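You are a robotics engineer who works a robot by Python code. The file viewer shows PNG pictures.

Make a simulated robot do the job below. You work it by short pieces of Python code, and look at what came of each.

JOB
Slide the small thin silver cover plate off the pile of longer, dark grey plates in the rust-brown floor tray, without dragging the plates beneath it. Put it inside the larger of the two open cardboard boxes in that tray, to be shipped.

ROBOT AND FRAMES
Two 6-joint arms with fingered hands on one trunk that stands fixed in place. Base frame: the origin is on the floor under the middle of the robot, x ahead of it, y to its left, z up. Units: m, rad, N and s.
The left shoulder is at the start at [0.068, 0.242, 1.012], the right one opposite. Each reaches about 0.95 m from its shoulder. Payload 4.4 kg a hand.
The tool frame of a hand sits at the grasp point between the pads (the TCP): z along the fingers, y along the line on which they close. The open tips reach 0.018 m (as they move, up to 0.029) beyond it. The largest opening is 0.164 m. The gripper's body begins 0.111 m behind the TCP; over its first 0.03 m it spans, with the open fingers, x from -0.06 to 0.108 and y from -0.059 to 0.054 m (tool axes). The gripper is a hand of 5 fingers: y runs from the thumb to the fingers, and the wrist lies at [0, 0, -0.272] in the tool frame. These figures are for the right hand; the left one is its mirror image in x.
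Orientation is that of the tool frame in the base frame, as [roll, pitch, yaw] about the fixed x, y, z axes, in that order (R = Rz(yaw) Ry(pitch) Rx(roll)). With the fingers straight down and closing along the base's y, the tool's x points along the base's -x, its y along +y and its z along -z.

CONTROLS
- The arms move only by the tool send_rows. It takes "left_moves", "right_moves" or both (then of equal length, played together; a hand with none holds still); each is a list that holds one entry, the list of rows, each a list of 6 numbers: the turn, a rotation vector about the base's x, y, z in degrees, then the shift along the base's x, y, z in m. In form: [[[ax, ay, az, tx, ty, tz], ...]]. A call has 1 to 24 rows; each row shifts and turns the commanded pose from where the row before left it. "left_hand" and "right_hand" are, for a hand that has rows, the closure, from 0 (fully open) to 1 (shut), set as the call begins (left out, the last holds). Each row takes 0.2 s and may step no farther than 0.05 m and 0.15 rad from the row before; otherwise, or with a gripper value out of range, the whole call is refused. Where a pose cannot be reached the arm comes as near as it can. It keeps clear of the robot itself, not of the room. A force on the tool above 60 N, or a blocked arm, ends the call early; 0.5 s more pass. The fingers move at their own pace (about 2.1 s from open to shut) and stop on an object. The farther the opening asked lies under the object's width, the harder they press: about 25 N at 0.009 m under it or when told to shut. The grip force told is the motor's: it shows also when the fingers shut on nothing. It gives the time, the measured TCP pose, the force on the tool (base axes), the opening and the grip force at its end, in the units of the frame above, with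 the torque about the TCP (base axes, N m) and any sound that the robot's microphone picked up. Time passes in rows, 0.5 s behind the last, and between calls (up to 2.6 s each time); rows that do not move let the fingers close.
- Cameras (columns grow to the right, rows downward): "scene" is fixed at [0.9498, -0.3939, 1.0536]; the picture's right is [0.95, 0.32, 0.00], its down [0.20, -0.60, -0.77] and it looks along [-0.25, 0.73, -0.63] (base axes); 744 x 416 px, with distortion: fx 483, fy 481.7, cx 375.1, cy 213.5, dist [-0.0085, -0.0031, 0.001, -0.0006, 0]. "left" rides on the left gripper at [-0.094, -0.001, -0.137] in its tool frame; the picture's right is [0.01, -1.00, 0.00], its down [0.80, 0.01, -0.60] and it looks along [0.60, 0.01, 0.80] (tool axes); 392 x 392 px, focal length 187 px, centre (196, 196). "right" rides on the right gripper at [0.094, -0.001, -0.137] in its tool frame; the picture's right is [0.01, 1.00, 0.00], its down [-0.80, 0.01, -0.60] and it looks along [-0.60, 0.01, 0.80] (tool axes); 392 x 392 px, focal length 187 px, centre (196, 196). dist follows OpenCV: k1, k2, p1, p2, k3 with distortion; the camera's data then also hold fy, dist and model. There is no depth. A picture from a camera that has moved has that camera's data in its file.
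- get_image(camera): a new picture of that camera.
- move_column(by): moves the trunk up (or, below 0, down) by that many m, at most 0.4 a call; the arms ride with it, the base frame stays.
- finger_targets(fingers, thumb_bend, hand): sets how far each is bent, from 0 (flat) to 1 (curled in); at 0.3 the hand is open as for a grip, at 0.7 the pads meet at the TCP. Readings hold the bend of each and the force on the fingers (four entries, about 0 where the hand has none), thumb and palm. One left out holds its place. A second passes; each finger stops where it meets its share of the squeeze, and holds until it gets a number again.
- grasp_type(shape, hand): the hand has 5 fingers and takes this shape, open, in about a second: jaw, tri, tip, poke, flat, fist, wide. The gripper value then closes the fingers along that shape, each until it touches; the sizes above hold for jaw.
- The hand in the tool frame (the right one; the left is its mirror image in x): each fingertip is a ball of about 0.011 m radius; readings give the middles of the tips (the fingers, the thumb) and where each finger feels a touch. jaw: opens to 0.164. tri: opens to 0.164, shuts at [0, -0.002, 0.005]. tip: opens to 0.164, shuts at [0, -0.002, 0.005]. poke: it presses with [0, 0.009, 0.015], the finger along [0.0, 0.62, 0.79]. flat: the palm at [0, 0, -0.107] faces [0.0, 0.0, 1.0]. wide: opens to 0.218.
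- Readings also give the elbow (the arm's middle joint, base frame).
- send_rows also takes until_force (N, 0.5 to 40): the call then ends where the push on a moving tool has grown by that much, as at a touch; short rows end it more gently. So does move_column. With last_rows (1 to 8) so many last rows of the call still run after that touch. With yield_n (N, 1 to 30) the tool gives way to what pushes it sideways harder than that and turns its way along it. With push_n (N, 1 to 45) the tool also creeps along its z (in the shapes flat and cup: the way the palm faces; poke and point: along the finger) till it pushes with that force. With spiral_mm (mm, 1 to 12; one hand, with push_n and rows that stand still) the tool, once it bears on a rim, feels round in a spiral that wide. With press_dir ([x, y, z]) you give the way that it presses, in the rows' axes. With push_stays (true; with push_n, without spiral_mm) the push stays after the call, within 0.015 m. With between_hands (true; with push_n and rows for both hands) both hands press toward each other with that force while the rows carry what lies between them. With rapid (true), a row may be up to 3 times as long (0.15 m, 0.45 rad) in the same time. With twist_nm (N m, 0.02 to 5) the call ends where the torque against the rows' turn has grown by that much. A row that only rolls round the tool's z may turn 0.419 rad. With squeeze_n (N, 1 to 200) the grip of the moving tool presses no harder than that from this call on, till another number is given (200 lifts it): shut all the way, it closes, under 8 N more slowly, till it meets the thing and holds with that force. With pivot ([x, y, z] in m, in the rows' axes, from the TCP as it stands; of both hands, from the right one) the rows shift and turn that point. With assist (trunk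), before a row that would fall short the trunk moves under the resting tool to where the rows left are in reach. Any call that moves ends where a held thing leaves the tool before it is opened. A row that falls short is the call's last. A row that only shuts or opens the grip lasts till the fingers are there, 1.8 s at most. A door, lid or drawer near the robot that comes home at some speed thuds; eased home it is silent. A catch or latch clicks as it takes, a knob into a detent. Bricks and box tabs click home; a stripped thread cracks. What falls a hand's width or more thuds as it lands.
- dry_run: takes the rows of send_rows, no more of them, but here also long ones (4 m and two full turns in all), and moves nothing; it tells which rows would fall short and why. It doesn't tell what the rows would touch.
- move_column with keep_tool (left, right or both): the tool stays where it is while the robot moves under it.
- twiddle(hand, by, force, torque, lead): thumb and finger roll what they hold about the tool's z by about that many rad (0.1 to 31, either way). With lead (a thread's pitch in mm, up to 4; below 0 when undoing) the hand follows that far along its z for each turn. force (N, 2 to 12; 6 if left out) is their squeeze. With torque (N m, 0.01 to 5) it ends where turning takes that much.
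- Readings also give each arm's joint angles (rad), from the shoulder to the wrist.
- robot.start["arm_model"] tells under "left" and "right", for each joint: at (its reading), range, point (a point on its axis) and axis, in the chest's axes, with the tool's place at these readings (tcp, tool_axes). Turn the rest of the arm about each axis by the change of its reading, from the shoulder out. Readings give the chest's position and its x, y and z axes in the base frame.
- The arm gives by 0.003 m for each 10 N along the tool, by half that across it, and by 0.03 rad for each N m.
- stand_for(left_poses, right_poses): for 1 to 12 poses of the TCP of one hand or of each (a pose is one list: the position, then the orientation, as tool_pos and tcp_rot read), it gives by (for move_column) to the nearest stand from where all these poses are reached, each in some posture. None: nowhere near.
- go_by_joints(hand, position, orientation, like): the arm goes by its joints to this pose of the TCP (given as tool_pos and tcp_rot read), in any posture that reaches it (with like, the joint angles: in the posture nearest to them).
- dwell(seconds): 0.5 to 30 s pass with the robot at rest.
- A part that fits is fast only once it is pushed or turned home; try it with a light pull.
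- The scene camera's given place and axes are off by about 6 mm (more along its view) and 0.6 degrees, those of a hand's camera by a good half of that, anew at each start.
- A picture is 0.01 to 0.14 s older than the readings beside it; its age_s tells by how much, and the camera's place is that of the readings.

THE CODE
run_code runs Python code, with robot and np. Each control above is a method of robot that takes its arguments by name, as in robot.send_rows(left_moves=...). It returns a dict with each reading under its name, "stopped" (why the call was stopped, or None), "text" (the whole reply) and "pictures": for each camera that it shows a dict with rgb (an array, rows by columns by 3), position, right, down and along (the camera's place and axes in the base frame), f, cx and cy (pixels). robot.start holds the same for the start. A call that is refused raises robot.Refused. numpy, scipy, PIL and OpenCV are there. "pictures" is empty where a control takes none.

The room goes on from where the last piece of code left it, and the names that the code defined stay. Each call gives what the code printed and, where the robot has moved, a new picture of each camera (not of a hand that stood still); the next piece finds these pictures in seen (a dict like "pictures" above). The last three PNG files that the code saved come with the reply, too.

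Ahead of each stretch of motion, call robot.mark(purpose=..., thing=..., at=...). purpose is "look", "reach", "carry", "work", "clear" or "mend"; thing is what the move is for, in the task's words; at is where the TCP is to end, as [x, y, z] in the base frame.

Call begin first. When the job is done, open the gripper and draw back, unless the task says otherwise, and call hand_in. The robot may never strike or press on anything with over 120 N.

Request:
begin()

```text
The code runs in /workdir/runs/start0.
t: 0.0
left_tool_pos: [0.5019, 0.4728, 0.6832]
left_tcp_rot: [-3.14, -0.003, 3.141]
left_wrist_force: [0.0, -0.3, -0.3]
left_wrist_torque: [-0.02, 0.0, 0.01]
left_finger_gap: 0.164
left_grasp_force: 0.0
left_shape: jaw
left_bend: [0.3, 0.3]
left_finger forces: [0.1, 0.0, 0.0, 0.1, 0.0, 0.0]
left_fingertips: [[-0.0431, 0.0928, 0.0062], [-0.0142, 0.0924, 0.0059], [0.0145, 0.0924, 0.0057], [0.0434, 0.0934, 0.0064], [0.0002, -0.0968, 0.0028]]
left_joint angles: [0.469, 1.037, 0.0, 1.735, 1.096, -1.946, 1.861]
left_elbow: [0.1898, 0.5321, 0.854]
right_tool_pos: [0.6693, -0.1002, 0.6617]
right_tcp_rot: [-3.14, -0.002, 3.14]
right_wrist_force: [1.2, -0.9, -0.2]
right_wrist_torque: [0.01, -0.02, -0.02]
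right_finger_gap: 0.1643
right_grasp_force: 0.1
right_shape: jaw
right_bend: [0.3, 0.3]
right_finger forces: [0.0, 0.0, 0.0, 0.0, 0.0, 0.0]
right_fingertips: [[0.0424, 0.0934, 0.0069], [0.0142, 0.0929, 0.0062], [-0.0146, 0.0925, 0.0075], [-0.0424, 0.0927, 0.0076], [0.0006, -0.0963, 0.0048]]
right_joint angles: [1.087, 0.047, 0.0, 1.148, 0.157, -2.025, -1.25]
right_elbow: [0.3718, -0.1921, 0.8241]
trunk travel left (down, up): [-0.266, 0.476]
chest position: [0.0465, 0.003, 1.0125]
chest axes: [[0.9881, -0.0009, -0.154], [0.0004, 1.0, -0.003], [0.154, 0.0029, 0.9881]]
at 0 s; pictures: scene, right, left
```

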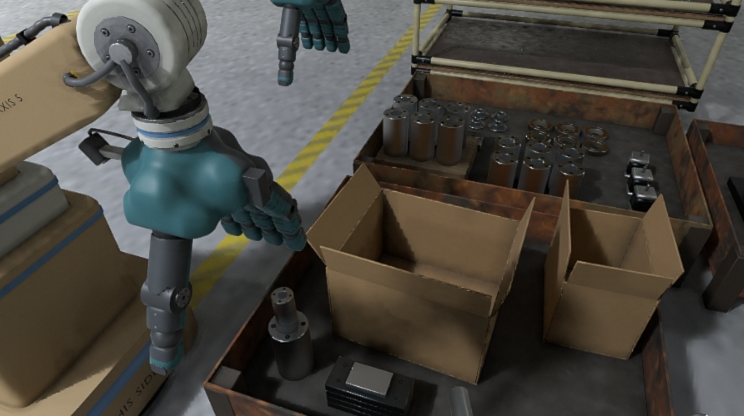

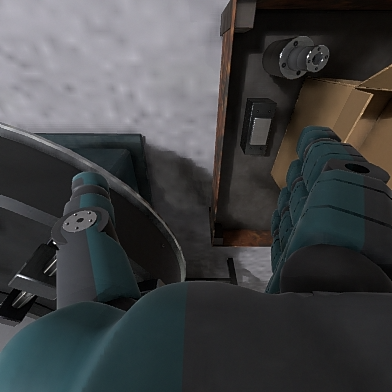

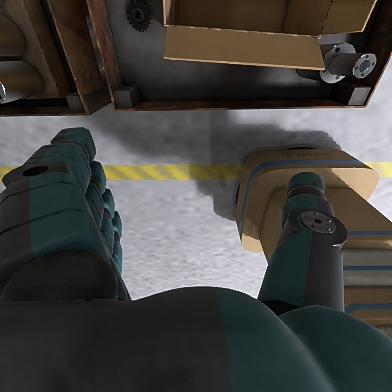

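```python
from PIL import Image
import cv2
S=robot.start
print(S.keys())
for k,p in S['pictures'].items():
    print(k,{a:(b if a!='rgb' else b.shape) for a,b in p.items()})
print(S['arm_model'])
def save(p,name,box=None,sc=3):
    im=Image.fromarray(np.asarray(p['rgb']).astype(np.uint8))
    if box: im=im.crop(box)
    im=im.resize((im.width*sc,im.height*sc),Image.BICUBIC)
    im.save(name)
P0=S['pictures']
save(P0['scene'],'s0.png',None,2)
save(P0['scene'],'s1.png',(290,320,490,416),6)
save(P0['right'],'r0.png',(200,0,392,260),5)
```

```text
dict_keys(['stopped', 'text', 't', 'left_tool_pos', 'left_tcp_rot', 'left_wrist_force', 'left_wrist_torque', 'left_finger_gap', 'left_grasp_force', 'left_shape', 'left_bend', 'left_finger forces', 'left_fingertips', 'left_joint angles', 'left_elbow', 'right_tool_pos', 'right_tcp_rot', 'right_wrist_force', 'right_wrist_torque', 'right_finger_gap', 'right_grasp_force', 'right_shape', 'right_bend', 'right_finger forces', 'right_fingertips', 'right_joint angles', 'right_elbow', 'trunk travel left (down, up)', 'chest position', 'chest axes', 'pictures', 'arm_model'])
scene {'position': array([ 0.9498, -0.3939,  1.0536]), 'right': array([0.9462, 0.3236, 0.    ]), 'down': array([ 0.2048, -0.5988, -0.7743]), 'along': array([-0.2506,  0.7326, -0.6329]), 'f': 483.0, 'cx': 375.1, 'cy': 213.5, 'fy': 481.7, 'dist': array([-0.0085, -0.0031,  0.001 , -0.0006,  0.    ]), 'model': 'radial', 'age_s': 0.063, 'rgb': (416, 744, 3)}
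right {'position': array([ 0.5751, -0.0995,  0.7992]), 'right': array([-0.0107,  0.9999, -0.0022]), 'down': array([0.8005, 0.0099, 0.5994]), 'along': array([ 0.5994,  0.0046, -0.8005]), 'f': 187.2, 'cx': 196.0, 'cy': 196.0, 'age_s': 0.031, 'rgb': (392, 392, 3)}
left {'position': array([0.5969, 0.4725, 0.8191]), 'right': array([-0.0139, -0.9999,  0.0022]), 'down': array([-0.7992,  0.0124,  0.6009]), 'along': array([-0.6008,  0.0066, -0.7994]), 'f': 187.2, 'cx': 196.0, 'cy': 196.0, 'age_s': 0.046, 'rgb': (392, 392, 3)}
{'left': {'at': [0.46984, 1.03638, 0.0, 1.73433, 1.09537, -1.94657, 1.86139], 'range': [[-1.15192, 2.96706], [-0.40143, 2.56563], [0.0, 0.0], [0.03491, 2.51327], [-2.86234, 2.86234], [-2.00713, 2.00713], [-3.00197, 3.00197]], 'point': [[0.0119, 0.1674, 0.0008], [0.0215, 0.2387, 0.0033], [0.0573, 0.3276, -0.0421], [0.1685, 0.5309, -0.1343], [0.2691, 0.5276, -0.0926], [0.4514, 0.4679, 0.019], [0.4601, 0.4681, -0.0353]], 'axis': [[0.0028, -0.9545, -0.2983], [0.8883, -0.1347, 0.4391], [0.0, 0.0, 0.0], [0.3105, -0.5283, -0.7902], [-0.8214, 0.2693, -0.5028], [-0.2832, -0.9577, -0.0503], [-0.1591, -0.0048, 0.9872]], 'slides': [False, False, False, False, False, False, False], 'tcp': [0.4946, 0.4692, -0.2496], 'tool_axes': [[-0.9873, 0.0012, -0.1591], [0.0004, 1.0, 0.0049], [0.1591, 0.0048, -0.9872]]}, 'right': {'at': [1.08699, 0.0473, 0.0, 1.14808, 0.15725, -2.02493, -1.25018], 'range': [[-1.15192, 2.96706], [-0.40143, 2.56563], [0.0, 0.0], [0.03491, 2.51327], [-2.86234, 2.86234], [-2.00713, 2.00713], [-3.00197, 3.00197]], 'point': [[0.012, -0.1735, -0.0002], [0.0308, -0.2421, 0.0106], [0.1221, -0.2307, -0.0421], [0.3494, -0.196, -0.139], [0.4484, -0.167, -0.1041], [0.6196, -0.1047, 0.0227], [0.6284, -0.1044, -0.0316]], 'axis': [[-0.0019, -0.9562, 0.2927], [-0.4585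, -0.2593, -0.8501], [0.0, 0.0, 0.0], [0.2204, -0.9598, 0.1739], [0.7713, 0.2806, 0.5712], [0.3112, -0.9492, 0.0461], [0.1605, 0.0046, -0.987]], 'slides': [False, False, False, False, False, False, False], 'tcp': [0.6632, -0.1034, -0.2457], 'tool_axes': [[-0.987, 0.0007, -0.1605], [0.0, 1.0, 0.0047], [0.1605, 0.0046, -0.987]]}}
at 0 s; pictures: s0.png, s1.png, r0.png
```

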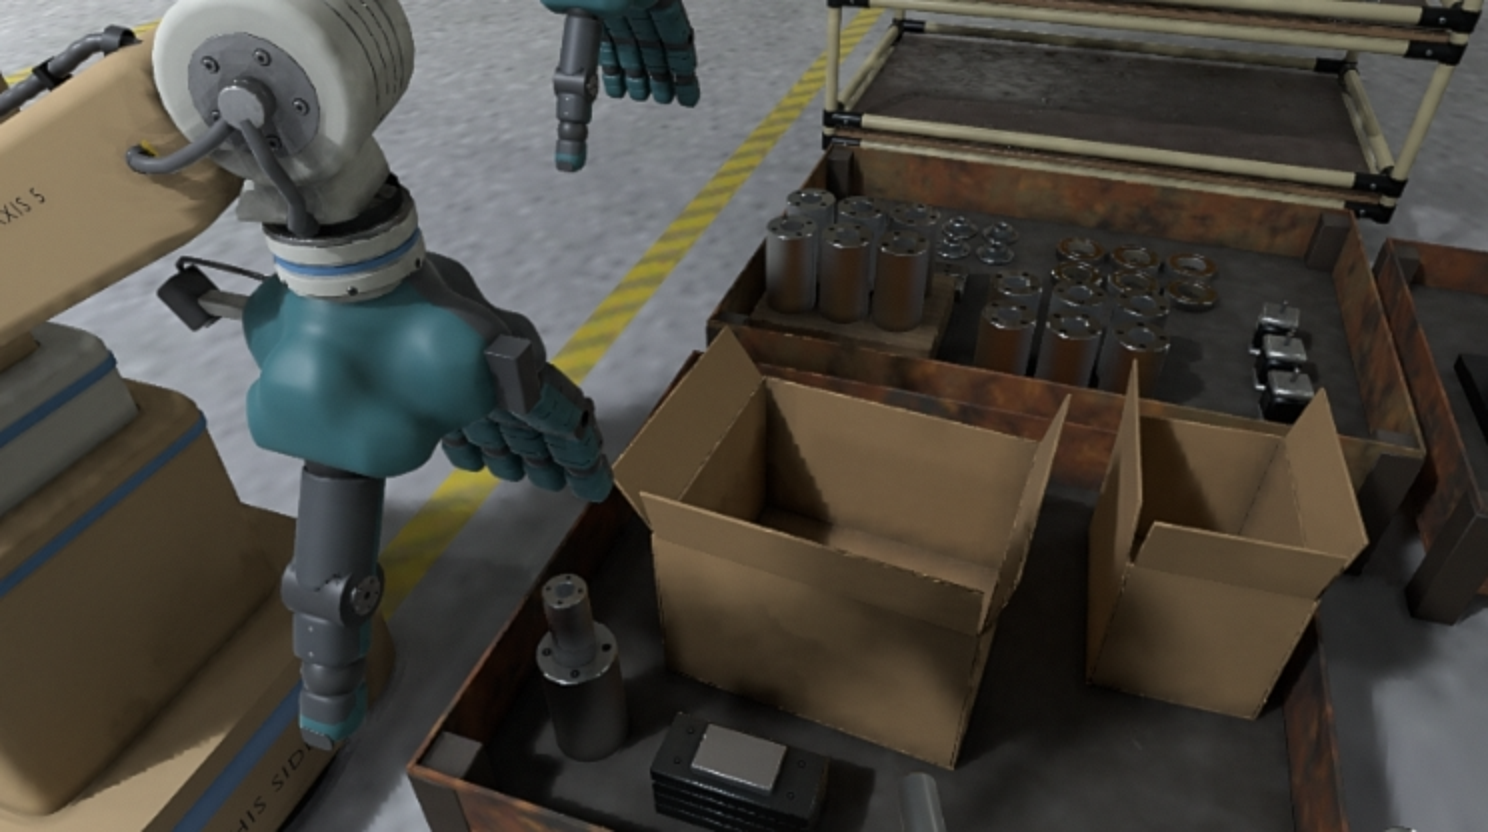

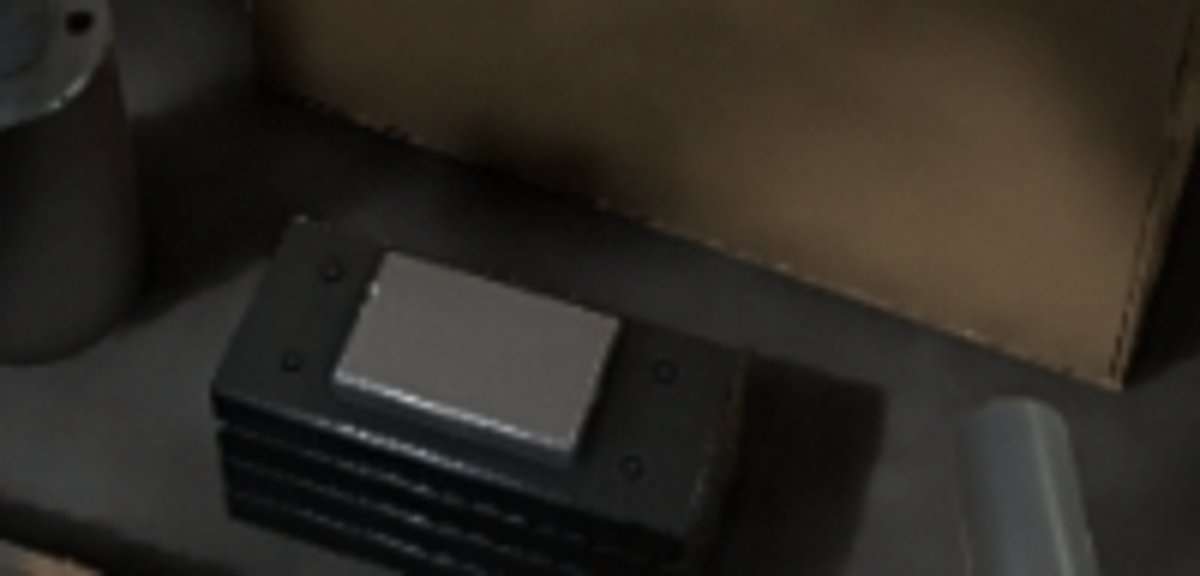

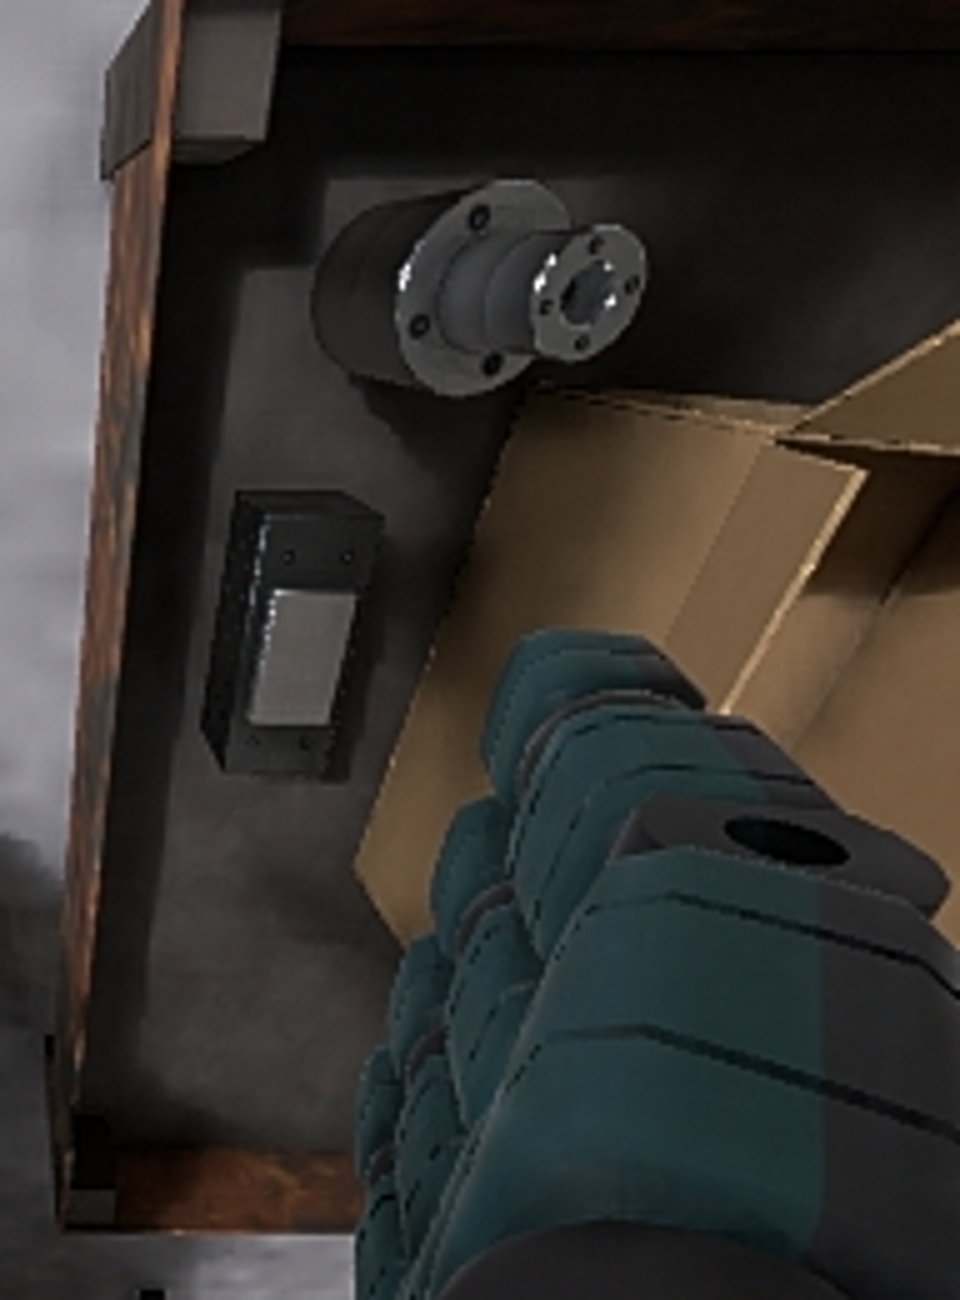

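```python
def ray(p,u,v):
    fx=p['f']; fy=p.get('fy',fx)
    x=(u-p['cx'])/fx; y=(v-p['cy'])/fy
    if 'dist' in p and p['dist'] is not None:
        K=np.array([[fx,0,p['cx']],[0,fy,p['cy']],[0,0,1]])
        x,y=cv2.undistortPoints(np.array([[[u,v]]],float),K,np.array(p['dist']))[0,0]
    d=np.array(p['along'])+x*np.array(p['right'])+y*np.array(p['down'])
    return np.array(p['position']),d/np.linalg.norm(d)
def tri(*obs):
    A=np.zeros((3,3));b=np.zeros(3);rs=[]
    for p,u,v in obs:
        o,d=ray(p,u,v);M=np.eye(3)-np.outer(d,d);A+=M;b+=M@o;rs.append((o,M))
    X=np.linalg.solve(A,b)
    return X,[round(float(np.linalg.norm(M@(X-o))),4) for o,M in rs]
def onz(p,u,v,z):
    o,d=ray(p,u,v);return o+d*(z-o[2])/d[2]
def proj(p,X):
    q=np.array(X)-np.array(p['position'])
    c=np.array([q@p['right'],q@p['down'],q@p['along']])
    x,y=c[0]/c[2],c[1]/c[2]
    if 'dist' in p and p['dist'] is not None:
        k1,k2,p1,p2,k3=p['dist'];r2=x*x+y*y;f=1+k1*r2+k2*r2*r2
        x,y=x*f+2*p1*x*y+p2*(r2+2*x*x),y*f+p1*(r2+2*y*y)+2*p2*x*y
    return np.array([p['cx']+p['f']*x,p['cy']+p.get('fy',p['f'])*y])
np.set_printoptions(precision=4,suppress=True,linewidth=160)
sc,rc,lc=P0['scene'],P0['right'],P0['left']
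s1=lambda x,y:(sc,290+x/6,320+y/6)
s0=lambda x,y:(sc,x/2,y/2)
r0=lambda x,y:(rc,200+x/5,y/5)
pts={'pl nl':(s1(335,375),r0(275,590)),'pl fl':(s1(388,252),r0(357,593)),'pl fr':(s1(621,318),r0(330,725)),'pl nr':(s1(575,448),r0(250,722)),
'pile nl':(s1(212,385),r0(264,513)),'pile fl':(s1(298,218),r0(384,517)),'pile fr':(s1(750,352),r0(325,775)),'pile nr':(s1(688,540),r0(224,770)),
'pile nl bottom':(s1(228,518),r0(237,492)),
'h1':(s1(292,361),r0(290,555)),'h2':(s1(332,272),r0(347,556)),'h3':(s1(665,372),r0(306,742)),'h4':(s1(632,466),r0(254,741)),
'box nl bottom':(s1(262,88),r0(530,390)),'box nr bottom':(s1(1120,390),r0(356,865)),
'box nl top':(s0(652,530),r0(775,440)),'flap nl':(s0(641,493),r0(866,472)),
'cyl top':(s0(565,591),r0(590,292)),
'tray corner':(s0(411,768),r0(175,0)),
}
for k,v in pts.items(): print(k,*tri(*v))
save(lc,'l0.png',(0,0,392,200),4)
save(sc,'s2.png',(290,150,700,416),4)
```

```text
pl nl [0.7259 0.0821 0.1964] [0.0006, 0.0006]
pl fl [0.7264 0.1315 0.1973] [0.0004, 0.0004]
pl fr [0.8092 0.133  0.1989] [0.0014, 0.0014]
pl nr [0.8087 0.0813 0.1991] [0.0006, 0.0006]
pile nl [0.6856 0.0709 0.1853] [0.0014, 0.0014]
pile fl [0.6873 0.1438 0.1804] [0.0002, 0.0002]
pile fr [0.8514 0.1437 0.1843] [0.0014, 0.0014]
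pile nr [0.8499 0.0735 0.1819] [0.0006, 0.0006]
pile nl bottom [0.6869 0.0715 0.1029] [0.0003, 0.0003]
h1 [0.7079 0.0896 0.185 ] [0.0004, 0.0004]
h2 [0.708  0.1247 0.1858] [0.0001, 0.0001]
h3 [0.8267 0.125  0.1866] [0.0005, 0.0005]
h4 [0.8263 0.0892 0.1868] [0.0005, 0.0005]
box nl bottom [0.6271 0.2465 0.0997] [0.0014, 0.0014]
box nr bottom [0.9727 0.2244 0.0982] [0.0006, 0.0006]
box nl top [0.6264 0.2389 0.3411] [0.0, 0.0]
flap nl [0.6278 0.2225 0.4115] [0.0024, 0.0024]
cyl top [0.5763 0.1424 0.3341] [0.001, 0.001]
tray corner [ 0.476  -0.0163  0.2117] [0.0001, 0.0001]
at 0 s; pictures: l0.png, s2.png
```

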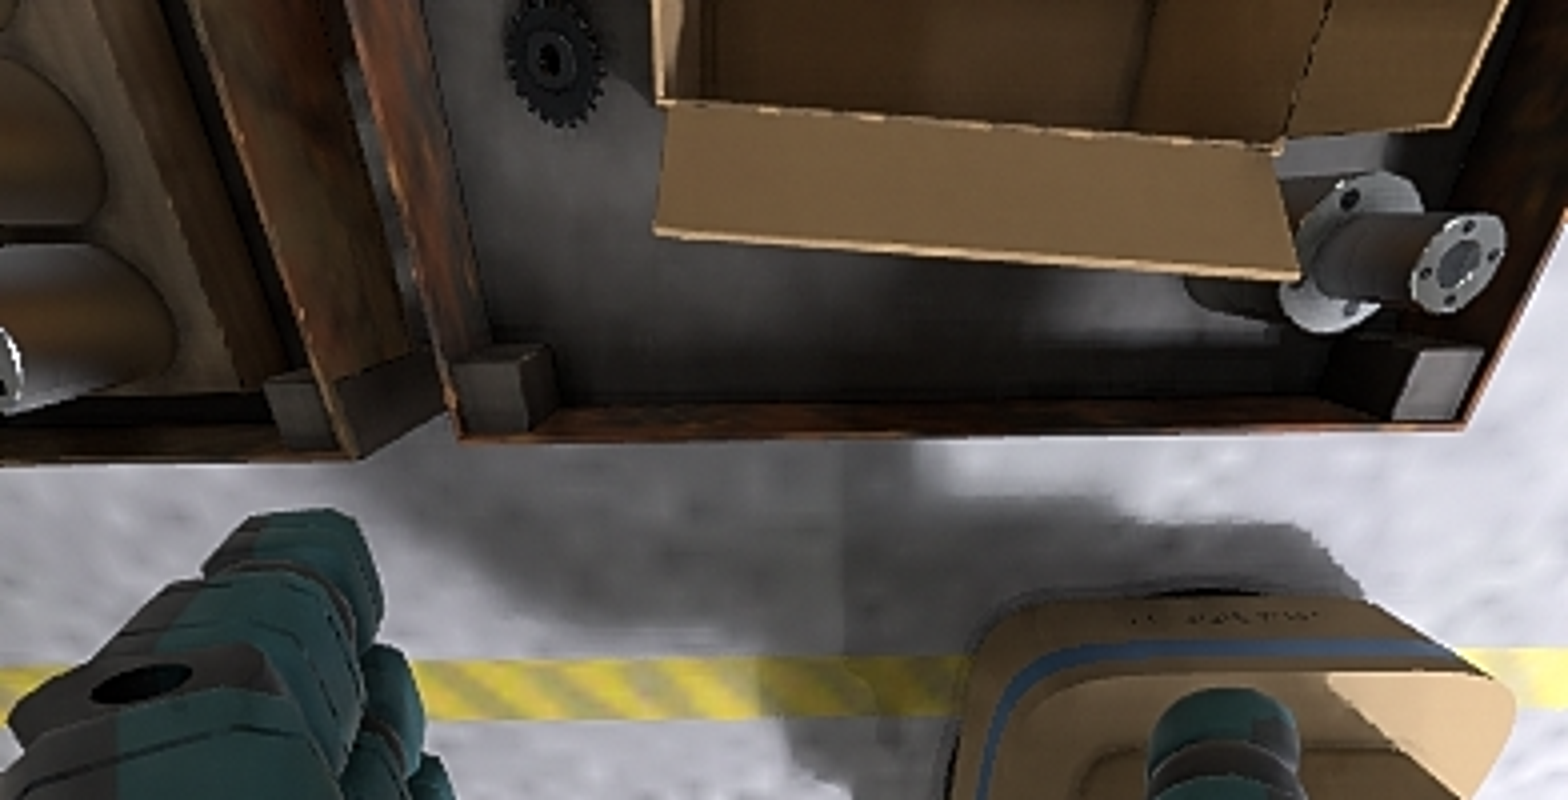

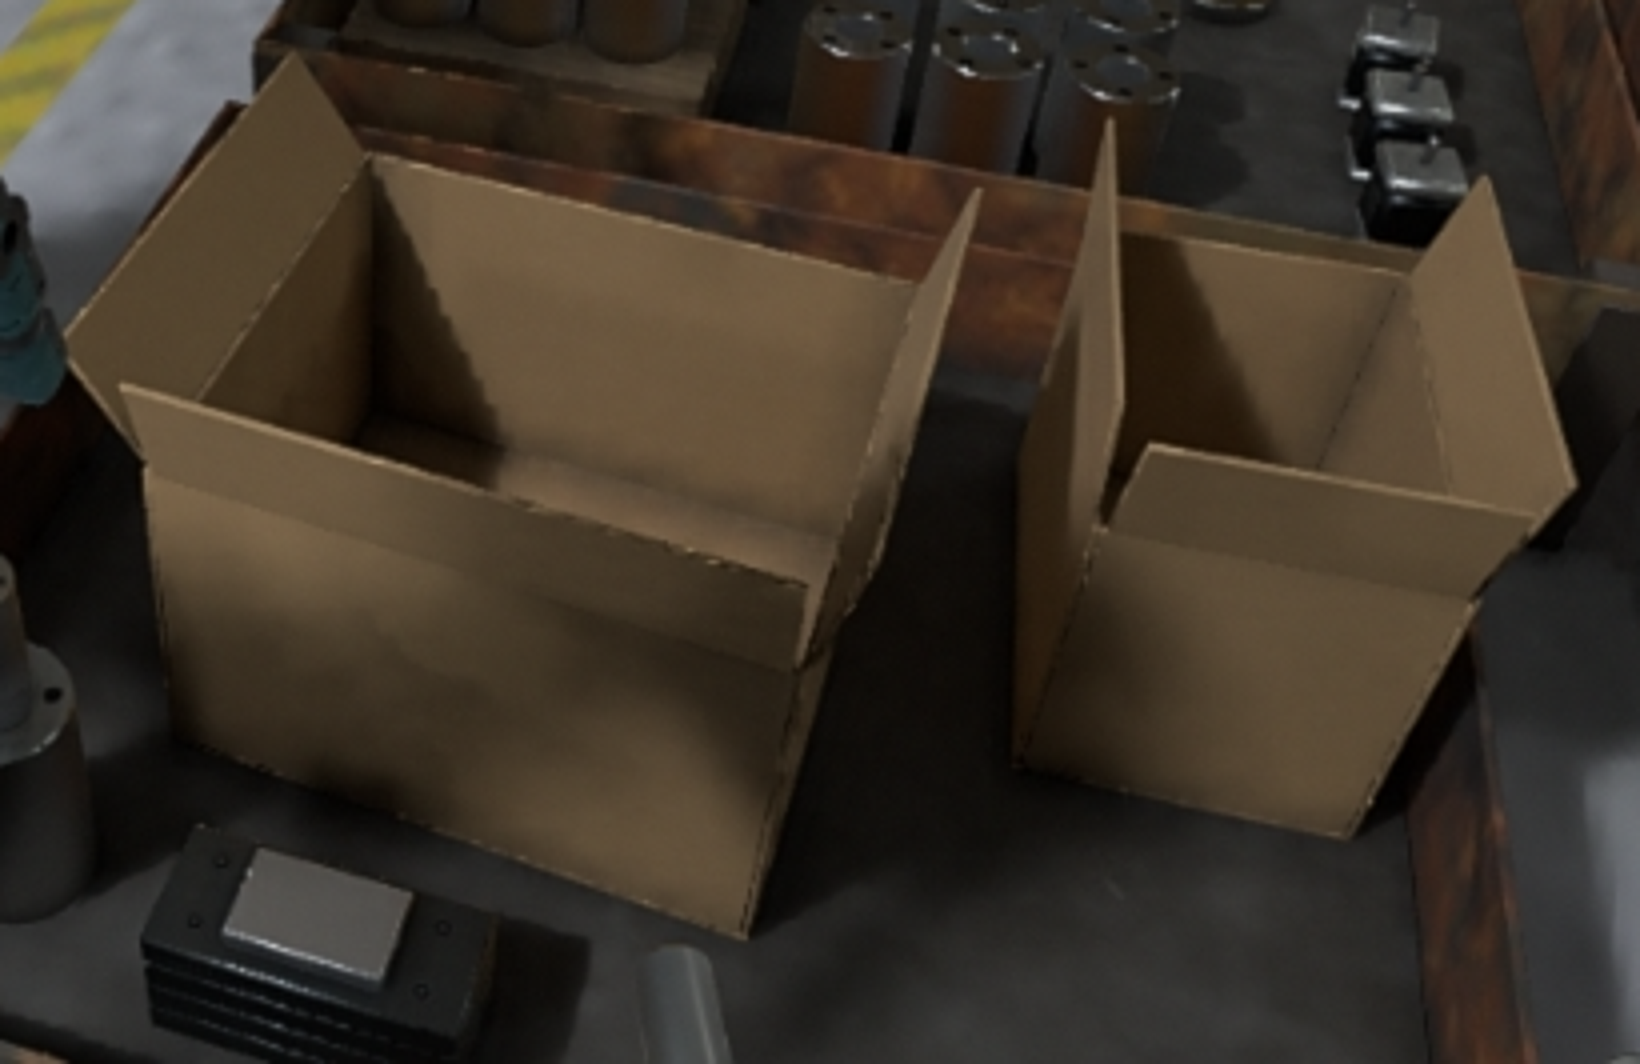

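```python
def avg(cam,n=8):
    ps=[robot.get_image(camera=cam)['pictures'][cam] for i in range(n)]
    p=dict(ps[-1]);p['rgb']=np.mean([q['rgb'].astype(float) for q in ps],0);return p
def saveg(p,name,box=None,sc=3,g=0.6):
    a=(np.clip(np.asarray(p['rgb'],float)/255,0,1)**g*255).astype(np.uint8)
    im=Image.fromarray(a)
    if box: im=im.crop(box)
    im=im.resize((im.width*sc,im.height*sc),Image.LANCZOS)
    im.save(name)
A_s=avg('scene',6);A_r=avg('right',6)
saveg(A_s,'s1.png',(315,345,425,416),12)
saveg(A_r,'r1.png',(230,90,290,165),14)
saveg(A_r,'r2.png',None,3)
```

```text
at 0 s; pictures: s1.png, r1.png, r2.png
```

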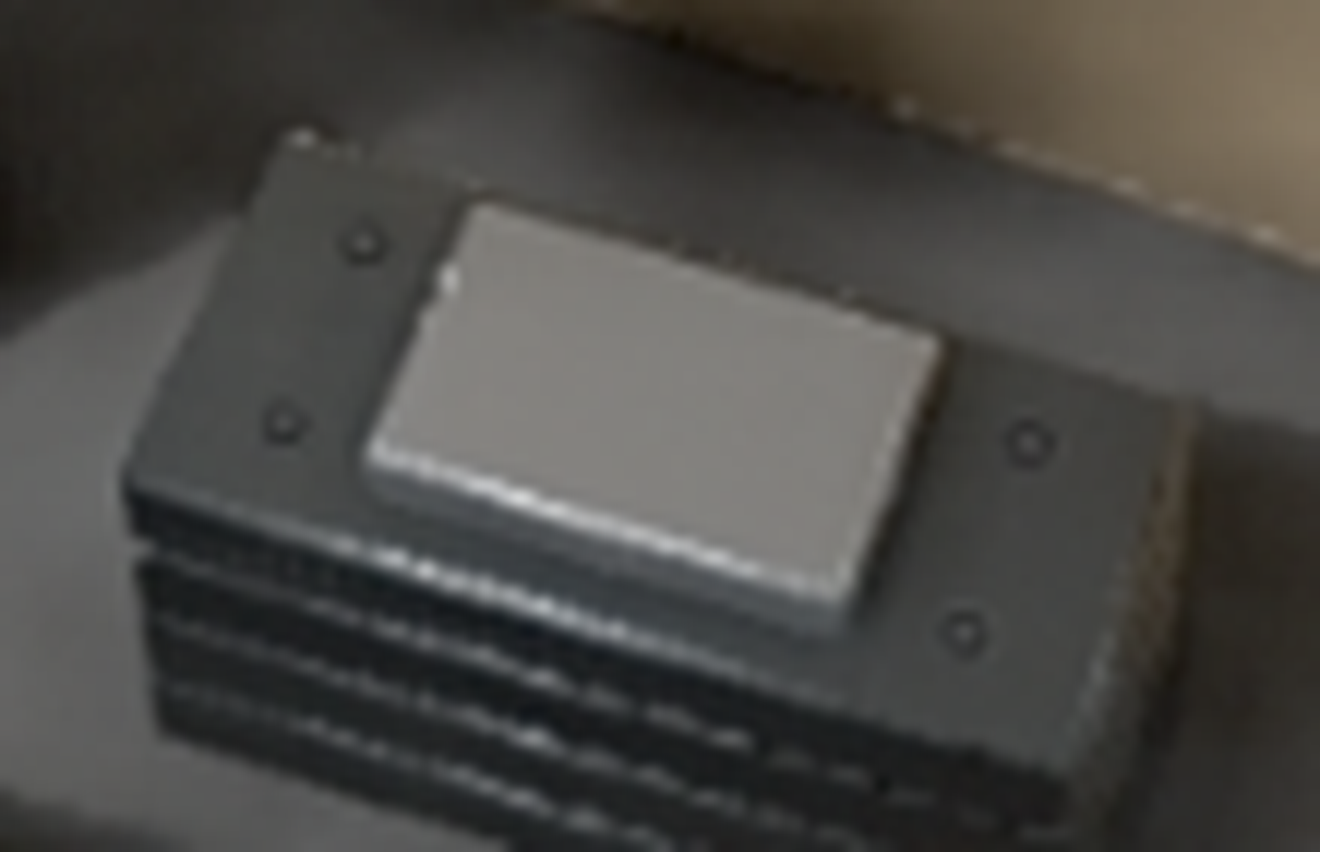

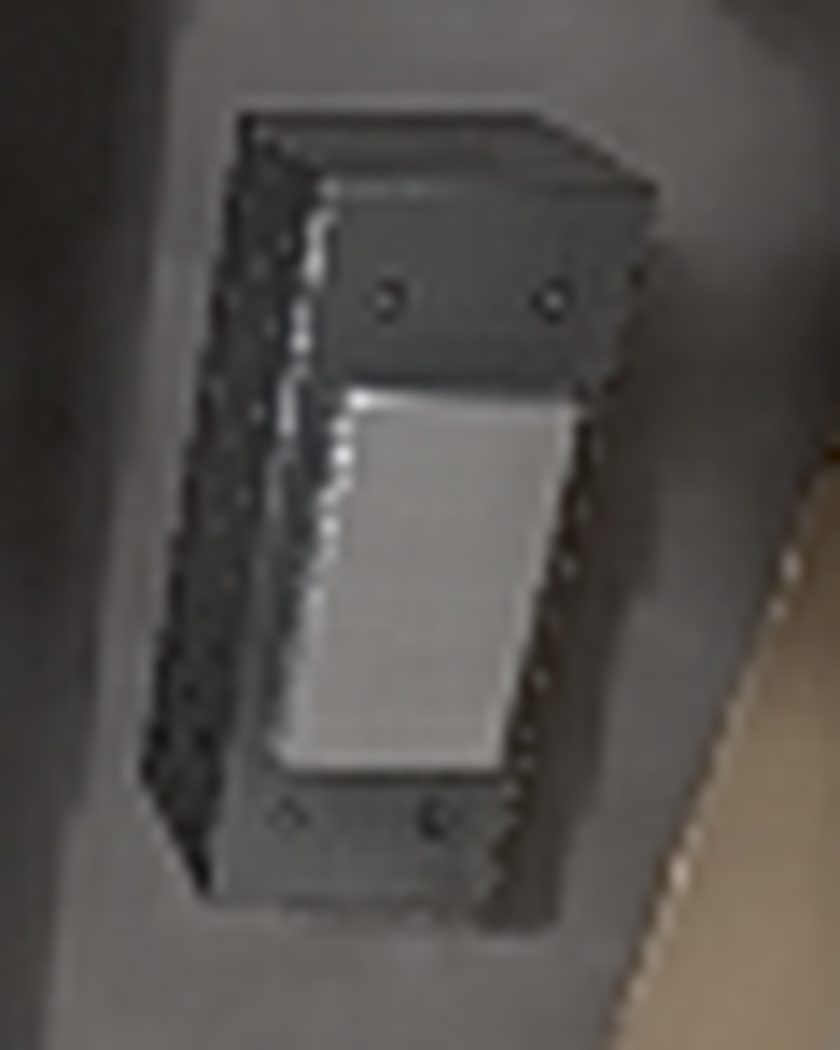

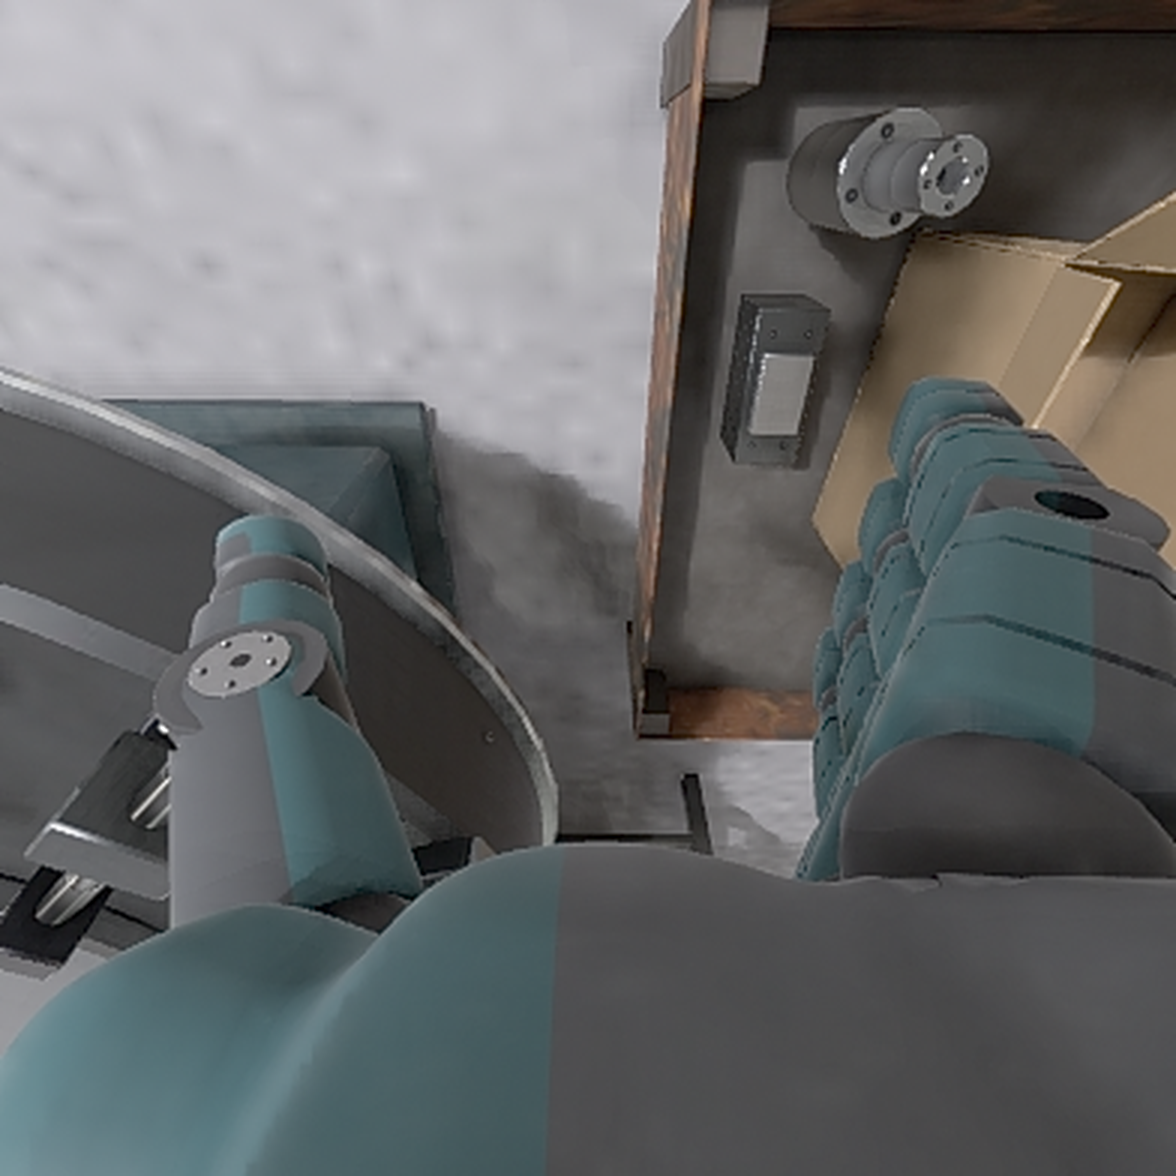

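```python
s2=lambda x,y:(sc,290+x/4,150+y/4)
l0=lambda x,y:(lc,x/4,y/4)
r2=lambda x,y:(rc,x/3,y/3)
pts={'box nl top':(s2(145,462),l0(1280,148),r2(1066,264)),
'box fl top':(s2(368,155),l0(665,102)),
'left flap far':(s2(296,52),l0(655,233)),
'left flap near':(s2(66,340),l0(1298,277)),
'near flap l':(s2(122,385),l0(1452,125),r2(1119,282)),
'tray nl':(s0(411,768),l0(1468,432)),
'cyl':(s0(565,591),l0(1458,262),r2(953,176))}
for k,v in pts.items(): print(k,*tri(*v))
for k,(q,z) in {'nr top':(s2(800,668),.341),'fr top':(s2(915,285),.341),'near flap r':(s2(806,585),.411),'right flap far':(s2(978,188),.41),'fl bottom':(s2(372,418),.103)}.items(): print(k,onz(*q,z))
rim=[(0,368),(130,408),(270,478),(400,565),(490,660),(545,750),(558,810)]
for z in (.4,.45,.5,.55,.6):
    Q=np.array([onz(*r2(*q),z)[:2] for q in rim])
    s=np.linalg.lstsq(np.c_[2*Q,np.ones(len(Q))],(Q**2).sum(1),rcond=None)[0]
    R=np.sqrt(s[2]+s[0]**2+s[1]**2)
    th=np.linspace(0,2*np.pi,360)
    uv=np.array([proj(sc,[s[0]+R*np.cos(t),s[1]+R*np.sin(t),z]) for t in th if np.sin(t)>0.3])
    uv=uv[(uv[:,0]>0)&(uv[:,0]<744)]
    print(z,s[:2],R,'min v in scene',uv[uv[:,1].argmin()])
print('base',onz(*r2(432,405),0.0),onz(*r2(432,405),0.03))
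from scipy.spatial.transform import Rotation as Rot
def Rt(tilt=0,yaw=0,roll=0):
    # tilt: fingers lean forward (+x) ; yaw about z
    R0=np.array([[-1,0,0],[0,1,0],[0,0,-1.]])
    return Rot.from_euler('z',yaw,degrees=True).as_matrix()@Rot.from_euler('x',roll,degrees=True).as_matrix()@Rot.from_euler('y',-tilt,degrees=True).as_matrix()@R0
def rpy(R): return list(Rot.from_matrix(R).as_euler('xyz'))
for name,pos in {'plate':[.768,.107,.2],'over':[.68,.107,.195],'box':[.76,.36,.125],'abovebox':[.76,.36,.46]}.items():
  for t in (0,15,30):
    for h in ('right','left'):
        r=robot.stand_for(**{h+'_poses':[pos+rpy(Rt(t))]})
        print(name,t,h,r['text'][:200])
```

```text
box nl top [0.6256 0.2337 0.3467] [0.004, 0.0042, 0.0014]
box fl top [0.6473 0.5294 0.3385] [0.0046, 0.0046]
left flap far [0.5987 0.5314 0.404 ] [0.0057, 0.0057]
left flap near [0.58   0.2419 0.41  ] [0.007, 0.007]
near flap l [0.6275 0.2096 0.4253] [0.0066, 0.0047, 0.0035]
tray nl [ 0.4747 -0.0234  0.2265] [0.0086, 0.0086]
cyl [0.5789 0.13   0.3527] [0.0062, 0.0044, 0.0034]
nr top [0.9665 0.2132 0.341 ]
fr top [0.9878 0.5109 0.341 ]
near flap r [0.9606 0.1999 0.411 ]
right flap far [1.0083 0.5193 0.41  ]
fl bottom [0.6537 0.5406 0.103 ]
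0.4 [ 1.2037 -0.6782] 0.5453056473495831 min v in scene [131.5559  -7.8588]
0.45 [ 1.125  -0.6057] 0.4770058418198298 min v in scene [ 91.9399 -76.3554]
0.5 [ 1.0462 -0.5332] 0.408706036290066 min v in scene [413.5141 456.6887]
0.55 [ 0.9675 -0.4607] 0.34040623076030735 min v in scene [368.3031 412.1501]
0.6 [ 0.8888 -0.3883] 0.27210642523055395 min v in scene [320.9776 365.4762]
base [ 0.8494 -0.3214  0.    ] [ 0.8391 -0.3131  0.03  ]
plate 0 right by: None
plate 0 left by: None
plate 15 right by: None
plate 15 left by: None
plate 30 right by: None
plate 30 left by: -0.2
over 0 right by: None
over 0 left by: None
over 15 right by: None
over 15 left by: -0.2
over 30 right by: None
over 30 left by: -0.2
box 0 right by: None
box 0 left by: None
box 15 right by: None
box 15 left by: None
box 30 right by: None
box 30 left by: None
abovebox 0 right by: None
abovebox 0 left by: -0.2
abovebox 15 right by: None
abovebox 15 left by: -0.2
abovebox 30 right by: None
abovebox 30 left by: -0.2
at 0 s; pictures: scene
```

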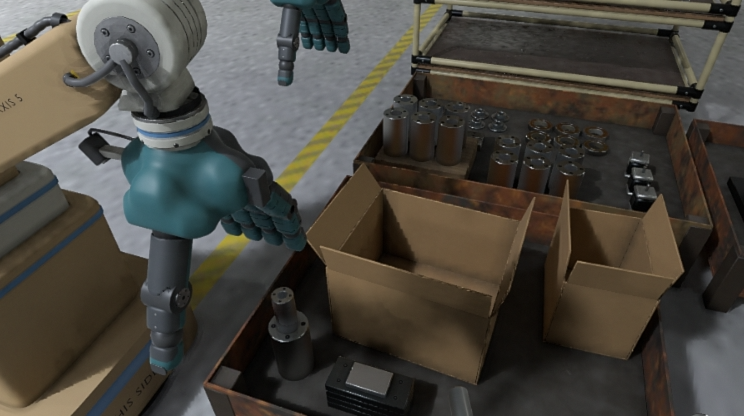

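```python
def rotrow(R0,R1): return list(np.degrees(Rot.from_matrix(R1@R0.T).as_rotvec()))
def Rof(r): return Rot.from_euler('xyz',r).as_matrix()
L0=np.array(S['left_tool_pos']);RL0=Rof(S['left_tcp_rot'])
R0p=np.array(S['right_tool_pos']);RR0=Rof(S['right_tcp_rot'])
import time
t=time.time()
for pos,R in [([.768,.107,.2],Rt(0)),([.768,.107,.2],Rt(20)),([.72,.36,.125],Rt(0)),([.76,.36,.125],Rt(20))]:
    r=robot.dry_run(left_moves=[[rotrow(RL0,R)+list(np.array(pos)-L0)]]);print('L',pos,r['text'])
    r=robot.dry_run(right_moves=[[rotrow(RR0,R)+list(np.array(pos)-R0p)]]);print('R',pos,r['text'])
print(r.keys(),time.time()-t)
r=robot.stand_for(left_poses=[[.768,.107,.2]+rpy(Rt(30))]);print(r)
```

```text
L [0.768, 0.107, 0.2] left hand would fall short: row 1 (row 1: the arm is stretched; short by 0.261 m and 0.0 rad; the last pose is in reach with the trunk moved by -0.25 m; with assist the robot looks for a place from which the rows are in reach)
left fingertips at the last pose, as now bent (base frame): [[0.809, 0.2, 0.195], [0.78, 0.2, 0.195], [0.752, 0.2, 0.195], [0.723, 0.2, 0.195], [0.766, 0.01, 0.198]]
R [0.768, 0.107, 0.2] right hand would fall short: row 1 (row 1: the arm is stretched; short by 0.363 m and 0.0 rad; no clear posture reaches the last pose from here; with assist the robot looks for a place from which the rows are in reach)
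right fingertips at the last pose, as now bent (base frame): [[0.723, 0.2, 0.195], [0.752, 0.2, 0.195], [0.78, 0.2, 0.195], [0.809, 0.2, 0.195], [0.766, 0.011, 0.198]]
L [0.768, 0.107, 0.2] left hand would fall short: row 1 (row 1: the arm is stretched; short by 0.195 m and 0.105 rad; the last pose is in reach with the trunk moved by -0.25 m; with assist the robot looks for a place from which the rows are in reach)
left fingertips at the last pose, as now bent (base frame): [[0.809, 0.2, 0.21], [0.782, 0.2, 0.2], [0.755, 0.2, 0.191], [0.728, 0.2, 0.181], [0.767, 0.01, 0.198]]
R [0.768, 0.107, 0.2] right hand would fall short: row 1 (row 1: the arm is stretched; short by 0.318 m and 0.209 rad; no clear posture reaches the last pose from here; with assist the robot looks for a place from which the rows are in reach)
right fingertips at the last pose, as now bent (base frame): [[0.728, 0.2, 0.181], [0.755, 0.2, 0.191], [0.781, 0.2, 0.201], [0.809, 0.2, 0.21], [0.767, 0.011, 0.198]]
L [0.72, 0.36, 0.125] left hand would fall short: row 1 (row 1: the arm is stretched; short by 0.269 m and 0.0 rad; the last pose is in reach with the trunk moved by -0.25 m; with assist the robot looks for a place from which the rows are in reach)
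left fingertips at the last pose, as now bent (base frame): [[0.761, 0.453, 0.12], [0.732, 0.453, 0.12], [0.704, 0.453, 0.12], [0.675, 0.453, 0.12], [0.718, 0.263, 0.123]]
R [0.72, 0.36, 0.125] right hand would fall short: row 1 (row 1: the arm is stretched; short by 0.538 m and 0.0 rad; no clear posture reaches the last pose from here; with assist the robot looks for a place from which the rows are in reach)
right fingertips at the last pose, as now bent (base frame): [[0.675, 0.453, 0.12], [0.704, 0.453, 0.12], [0.732, 0.453, 0.12], [0.761, 0.453, 0.12], [0.718, 0.264, 0.123]]
L [0.76, 0.36, 0.125] left hand would fall short: row 1 (row 1: the arm is stretched; short by 0.244 m and 0.14 rad; the last pose is in reach with the trunk moved by -0.25 m; with assist the robot looks for a place from which the rows are in reach)
left fingertips at the last pose, as now bent (base frame): [[0.801, 0.453, 0.135], [0.774, 0.453, 0.125], [0.747, 0.453, 0.116], [0.72, 0.453, 0.106], [0.759, 0.263, 0.123]]
R [0.76, 0.36, 0.125] right hand would fall short: row 1 (row 1: the arm is stretched; short by 0.521 m and 0.244 rad; no clear posture reaches the last pose from here; with assist the robot looks for a place from which the rows are in reach)
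right fingertips at the last pose, as now bent (base frame): [[0.72, 0.453, 0.106], [0.747, 0.453, 0.116], [0.773, 0.453, 0.126], [0.801, 0.453, 0.135], [0.759, 0.264, 0.123]]
dict_keys(['stopped', 'text', 'right hand would fall short', 'right fingertips at the last pose, as now bent (base frame)', 'pictures']) 2.3106167316436768
{'stopped': None, 'text': 'by: -0.2', 'by': -0.2, 'pictures': {}}
at 0 s; pictures: scene
```

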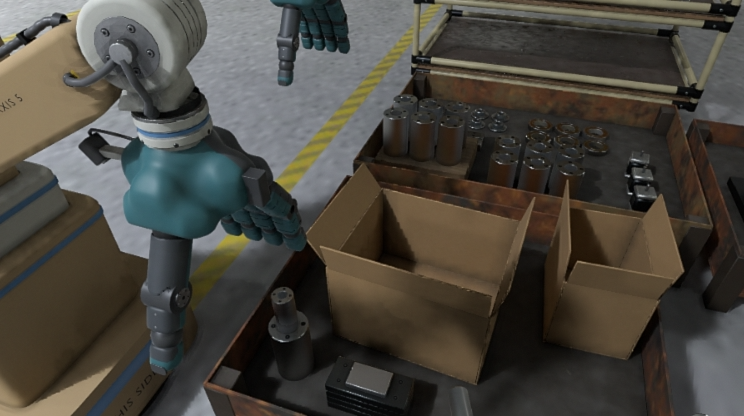

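```python
AM=S['arm_model']
def fk(hand,q,cp,ca):
    m=AM[hand];T=np.eye(4);pts=[]
    for i in range(7):
        p=np.array(m['point'][i]);a=np.array(m['axis'][i])
        pts.append((T@np.r_[p,1])[:3])
        if np.linalg.norm(a)>0:
            R=Rot.from_rotvec(a/np.linalg.norm(a)*(q[i]-m['at'][i])).as_matrix()
            D=np.eye(4);D[:3,:3]=R;D[:3,3]=p-R@p;T=T@D
    C=np.array(ca).T
    tcp=(T@np.r_[m['tcp'],1])[:3];R=T[:3,:3]@np.array(m['tool_axes']).T
    return np.array(cp)+C@tcp,C@R,np.array([np.array(cp)+C@p for p in pts])
cp0,ca0=S['chest position'],S['chest axes']
for h in('left','right'): print(fk(h,S[h+'_joint angles'],cp0,ca0))
def ok(pos,R):
    t=robot.dry_run(left_moves=[[rotrow(RL0,R)+list(np.array(pos)-L0)]])['text']
    import re
    m=re.search(r'trunk moved by (-?[\d.]+)',t)
    return float(m.group(1)) if m else (0. if 'fall short' not in t else None)
B=[]
for y,z in [(.25,.0),(.25,.1),(.25,.2),(.25,.3),(.25,.4),(.1,.2),(.4,.125)]:
    lo,hi=.55,1.05
    for i in range(7):
        m=(lo+hi)/2
        if ok([m,y,z],Rt(0)) is not None: lo=m
        else: hi=m
    print(y,z,lo,ok([lo,y,z],Rt(0)));B.append([lo,y,z+.272])
```

```text
(array([0.4967, 0.4711, 0.6882]), array([[-1.0001,  0.0023,  0.0052],
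       [ 0.0024,  1.    ,  0.0018],
       [-0.0052,  0.0018, -1.    ]]), array([[0.0584, 0.1704, 1.011 ],
       [0.0683, 0.2417, 1.0117],
       [0.0967, 0.3305, 0.9611],
       [0.1923, 0.5335, 0.8523],
       [0.2981, 0.5302, 0.878 ],
       [0.4954, 0.4706, 0.9603],
       [0.4957, 0.4706, 0.9053]]))
(array([ 0.6639, -0.1016,  0.6679]), array([[-1.    ,  0.0012,  0.0065],
       [ 0.0012,  1.    ,  0.0015],
       [-0.0065,  0.0016, -1.    ]]), array([[ 0.0583, -0.1705,  1.011 ],
       [ 0.0785, -0.2391,  1.019 ],
       [ 0.1606, -0.2279,  0.9528],
       [ 0.3702, -0.1936,  0.8219],
       [ 0.4734, -0.1646,  0.8411],
       [ 0.6622, -0.102 ,  0.9398],
       [ 0.6625, -0.1019,  0.8848]]))
0.25 0.0 0.63984375 -0.25
0.25 0.1 0.72578125 -0.25
0.25 0.2 0.784375 -0.25
0.25 0.3 0.81953125 -0.25
0.25 0.4 0.84296875 -0.25
0.1 0.2 0.76875 -0.25
0.4 0.125 0.71796875 -0.25
at 0 s; pictures: scene
```

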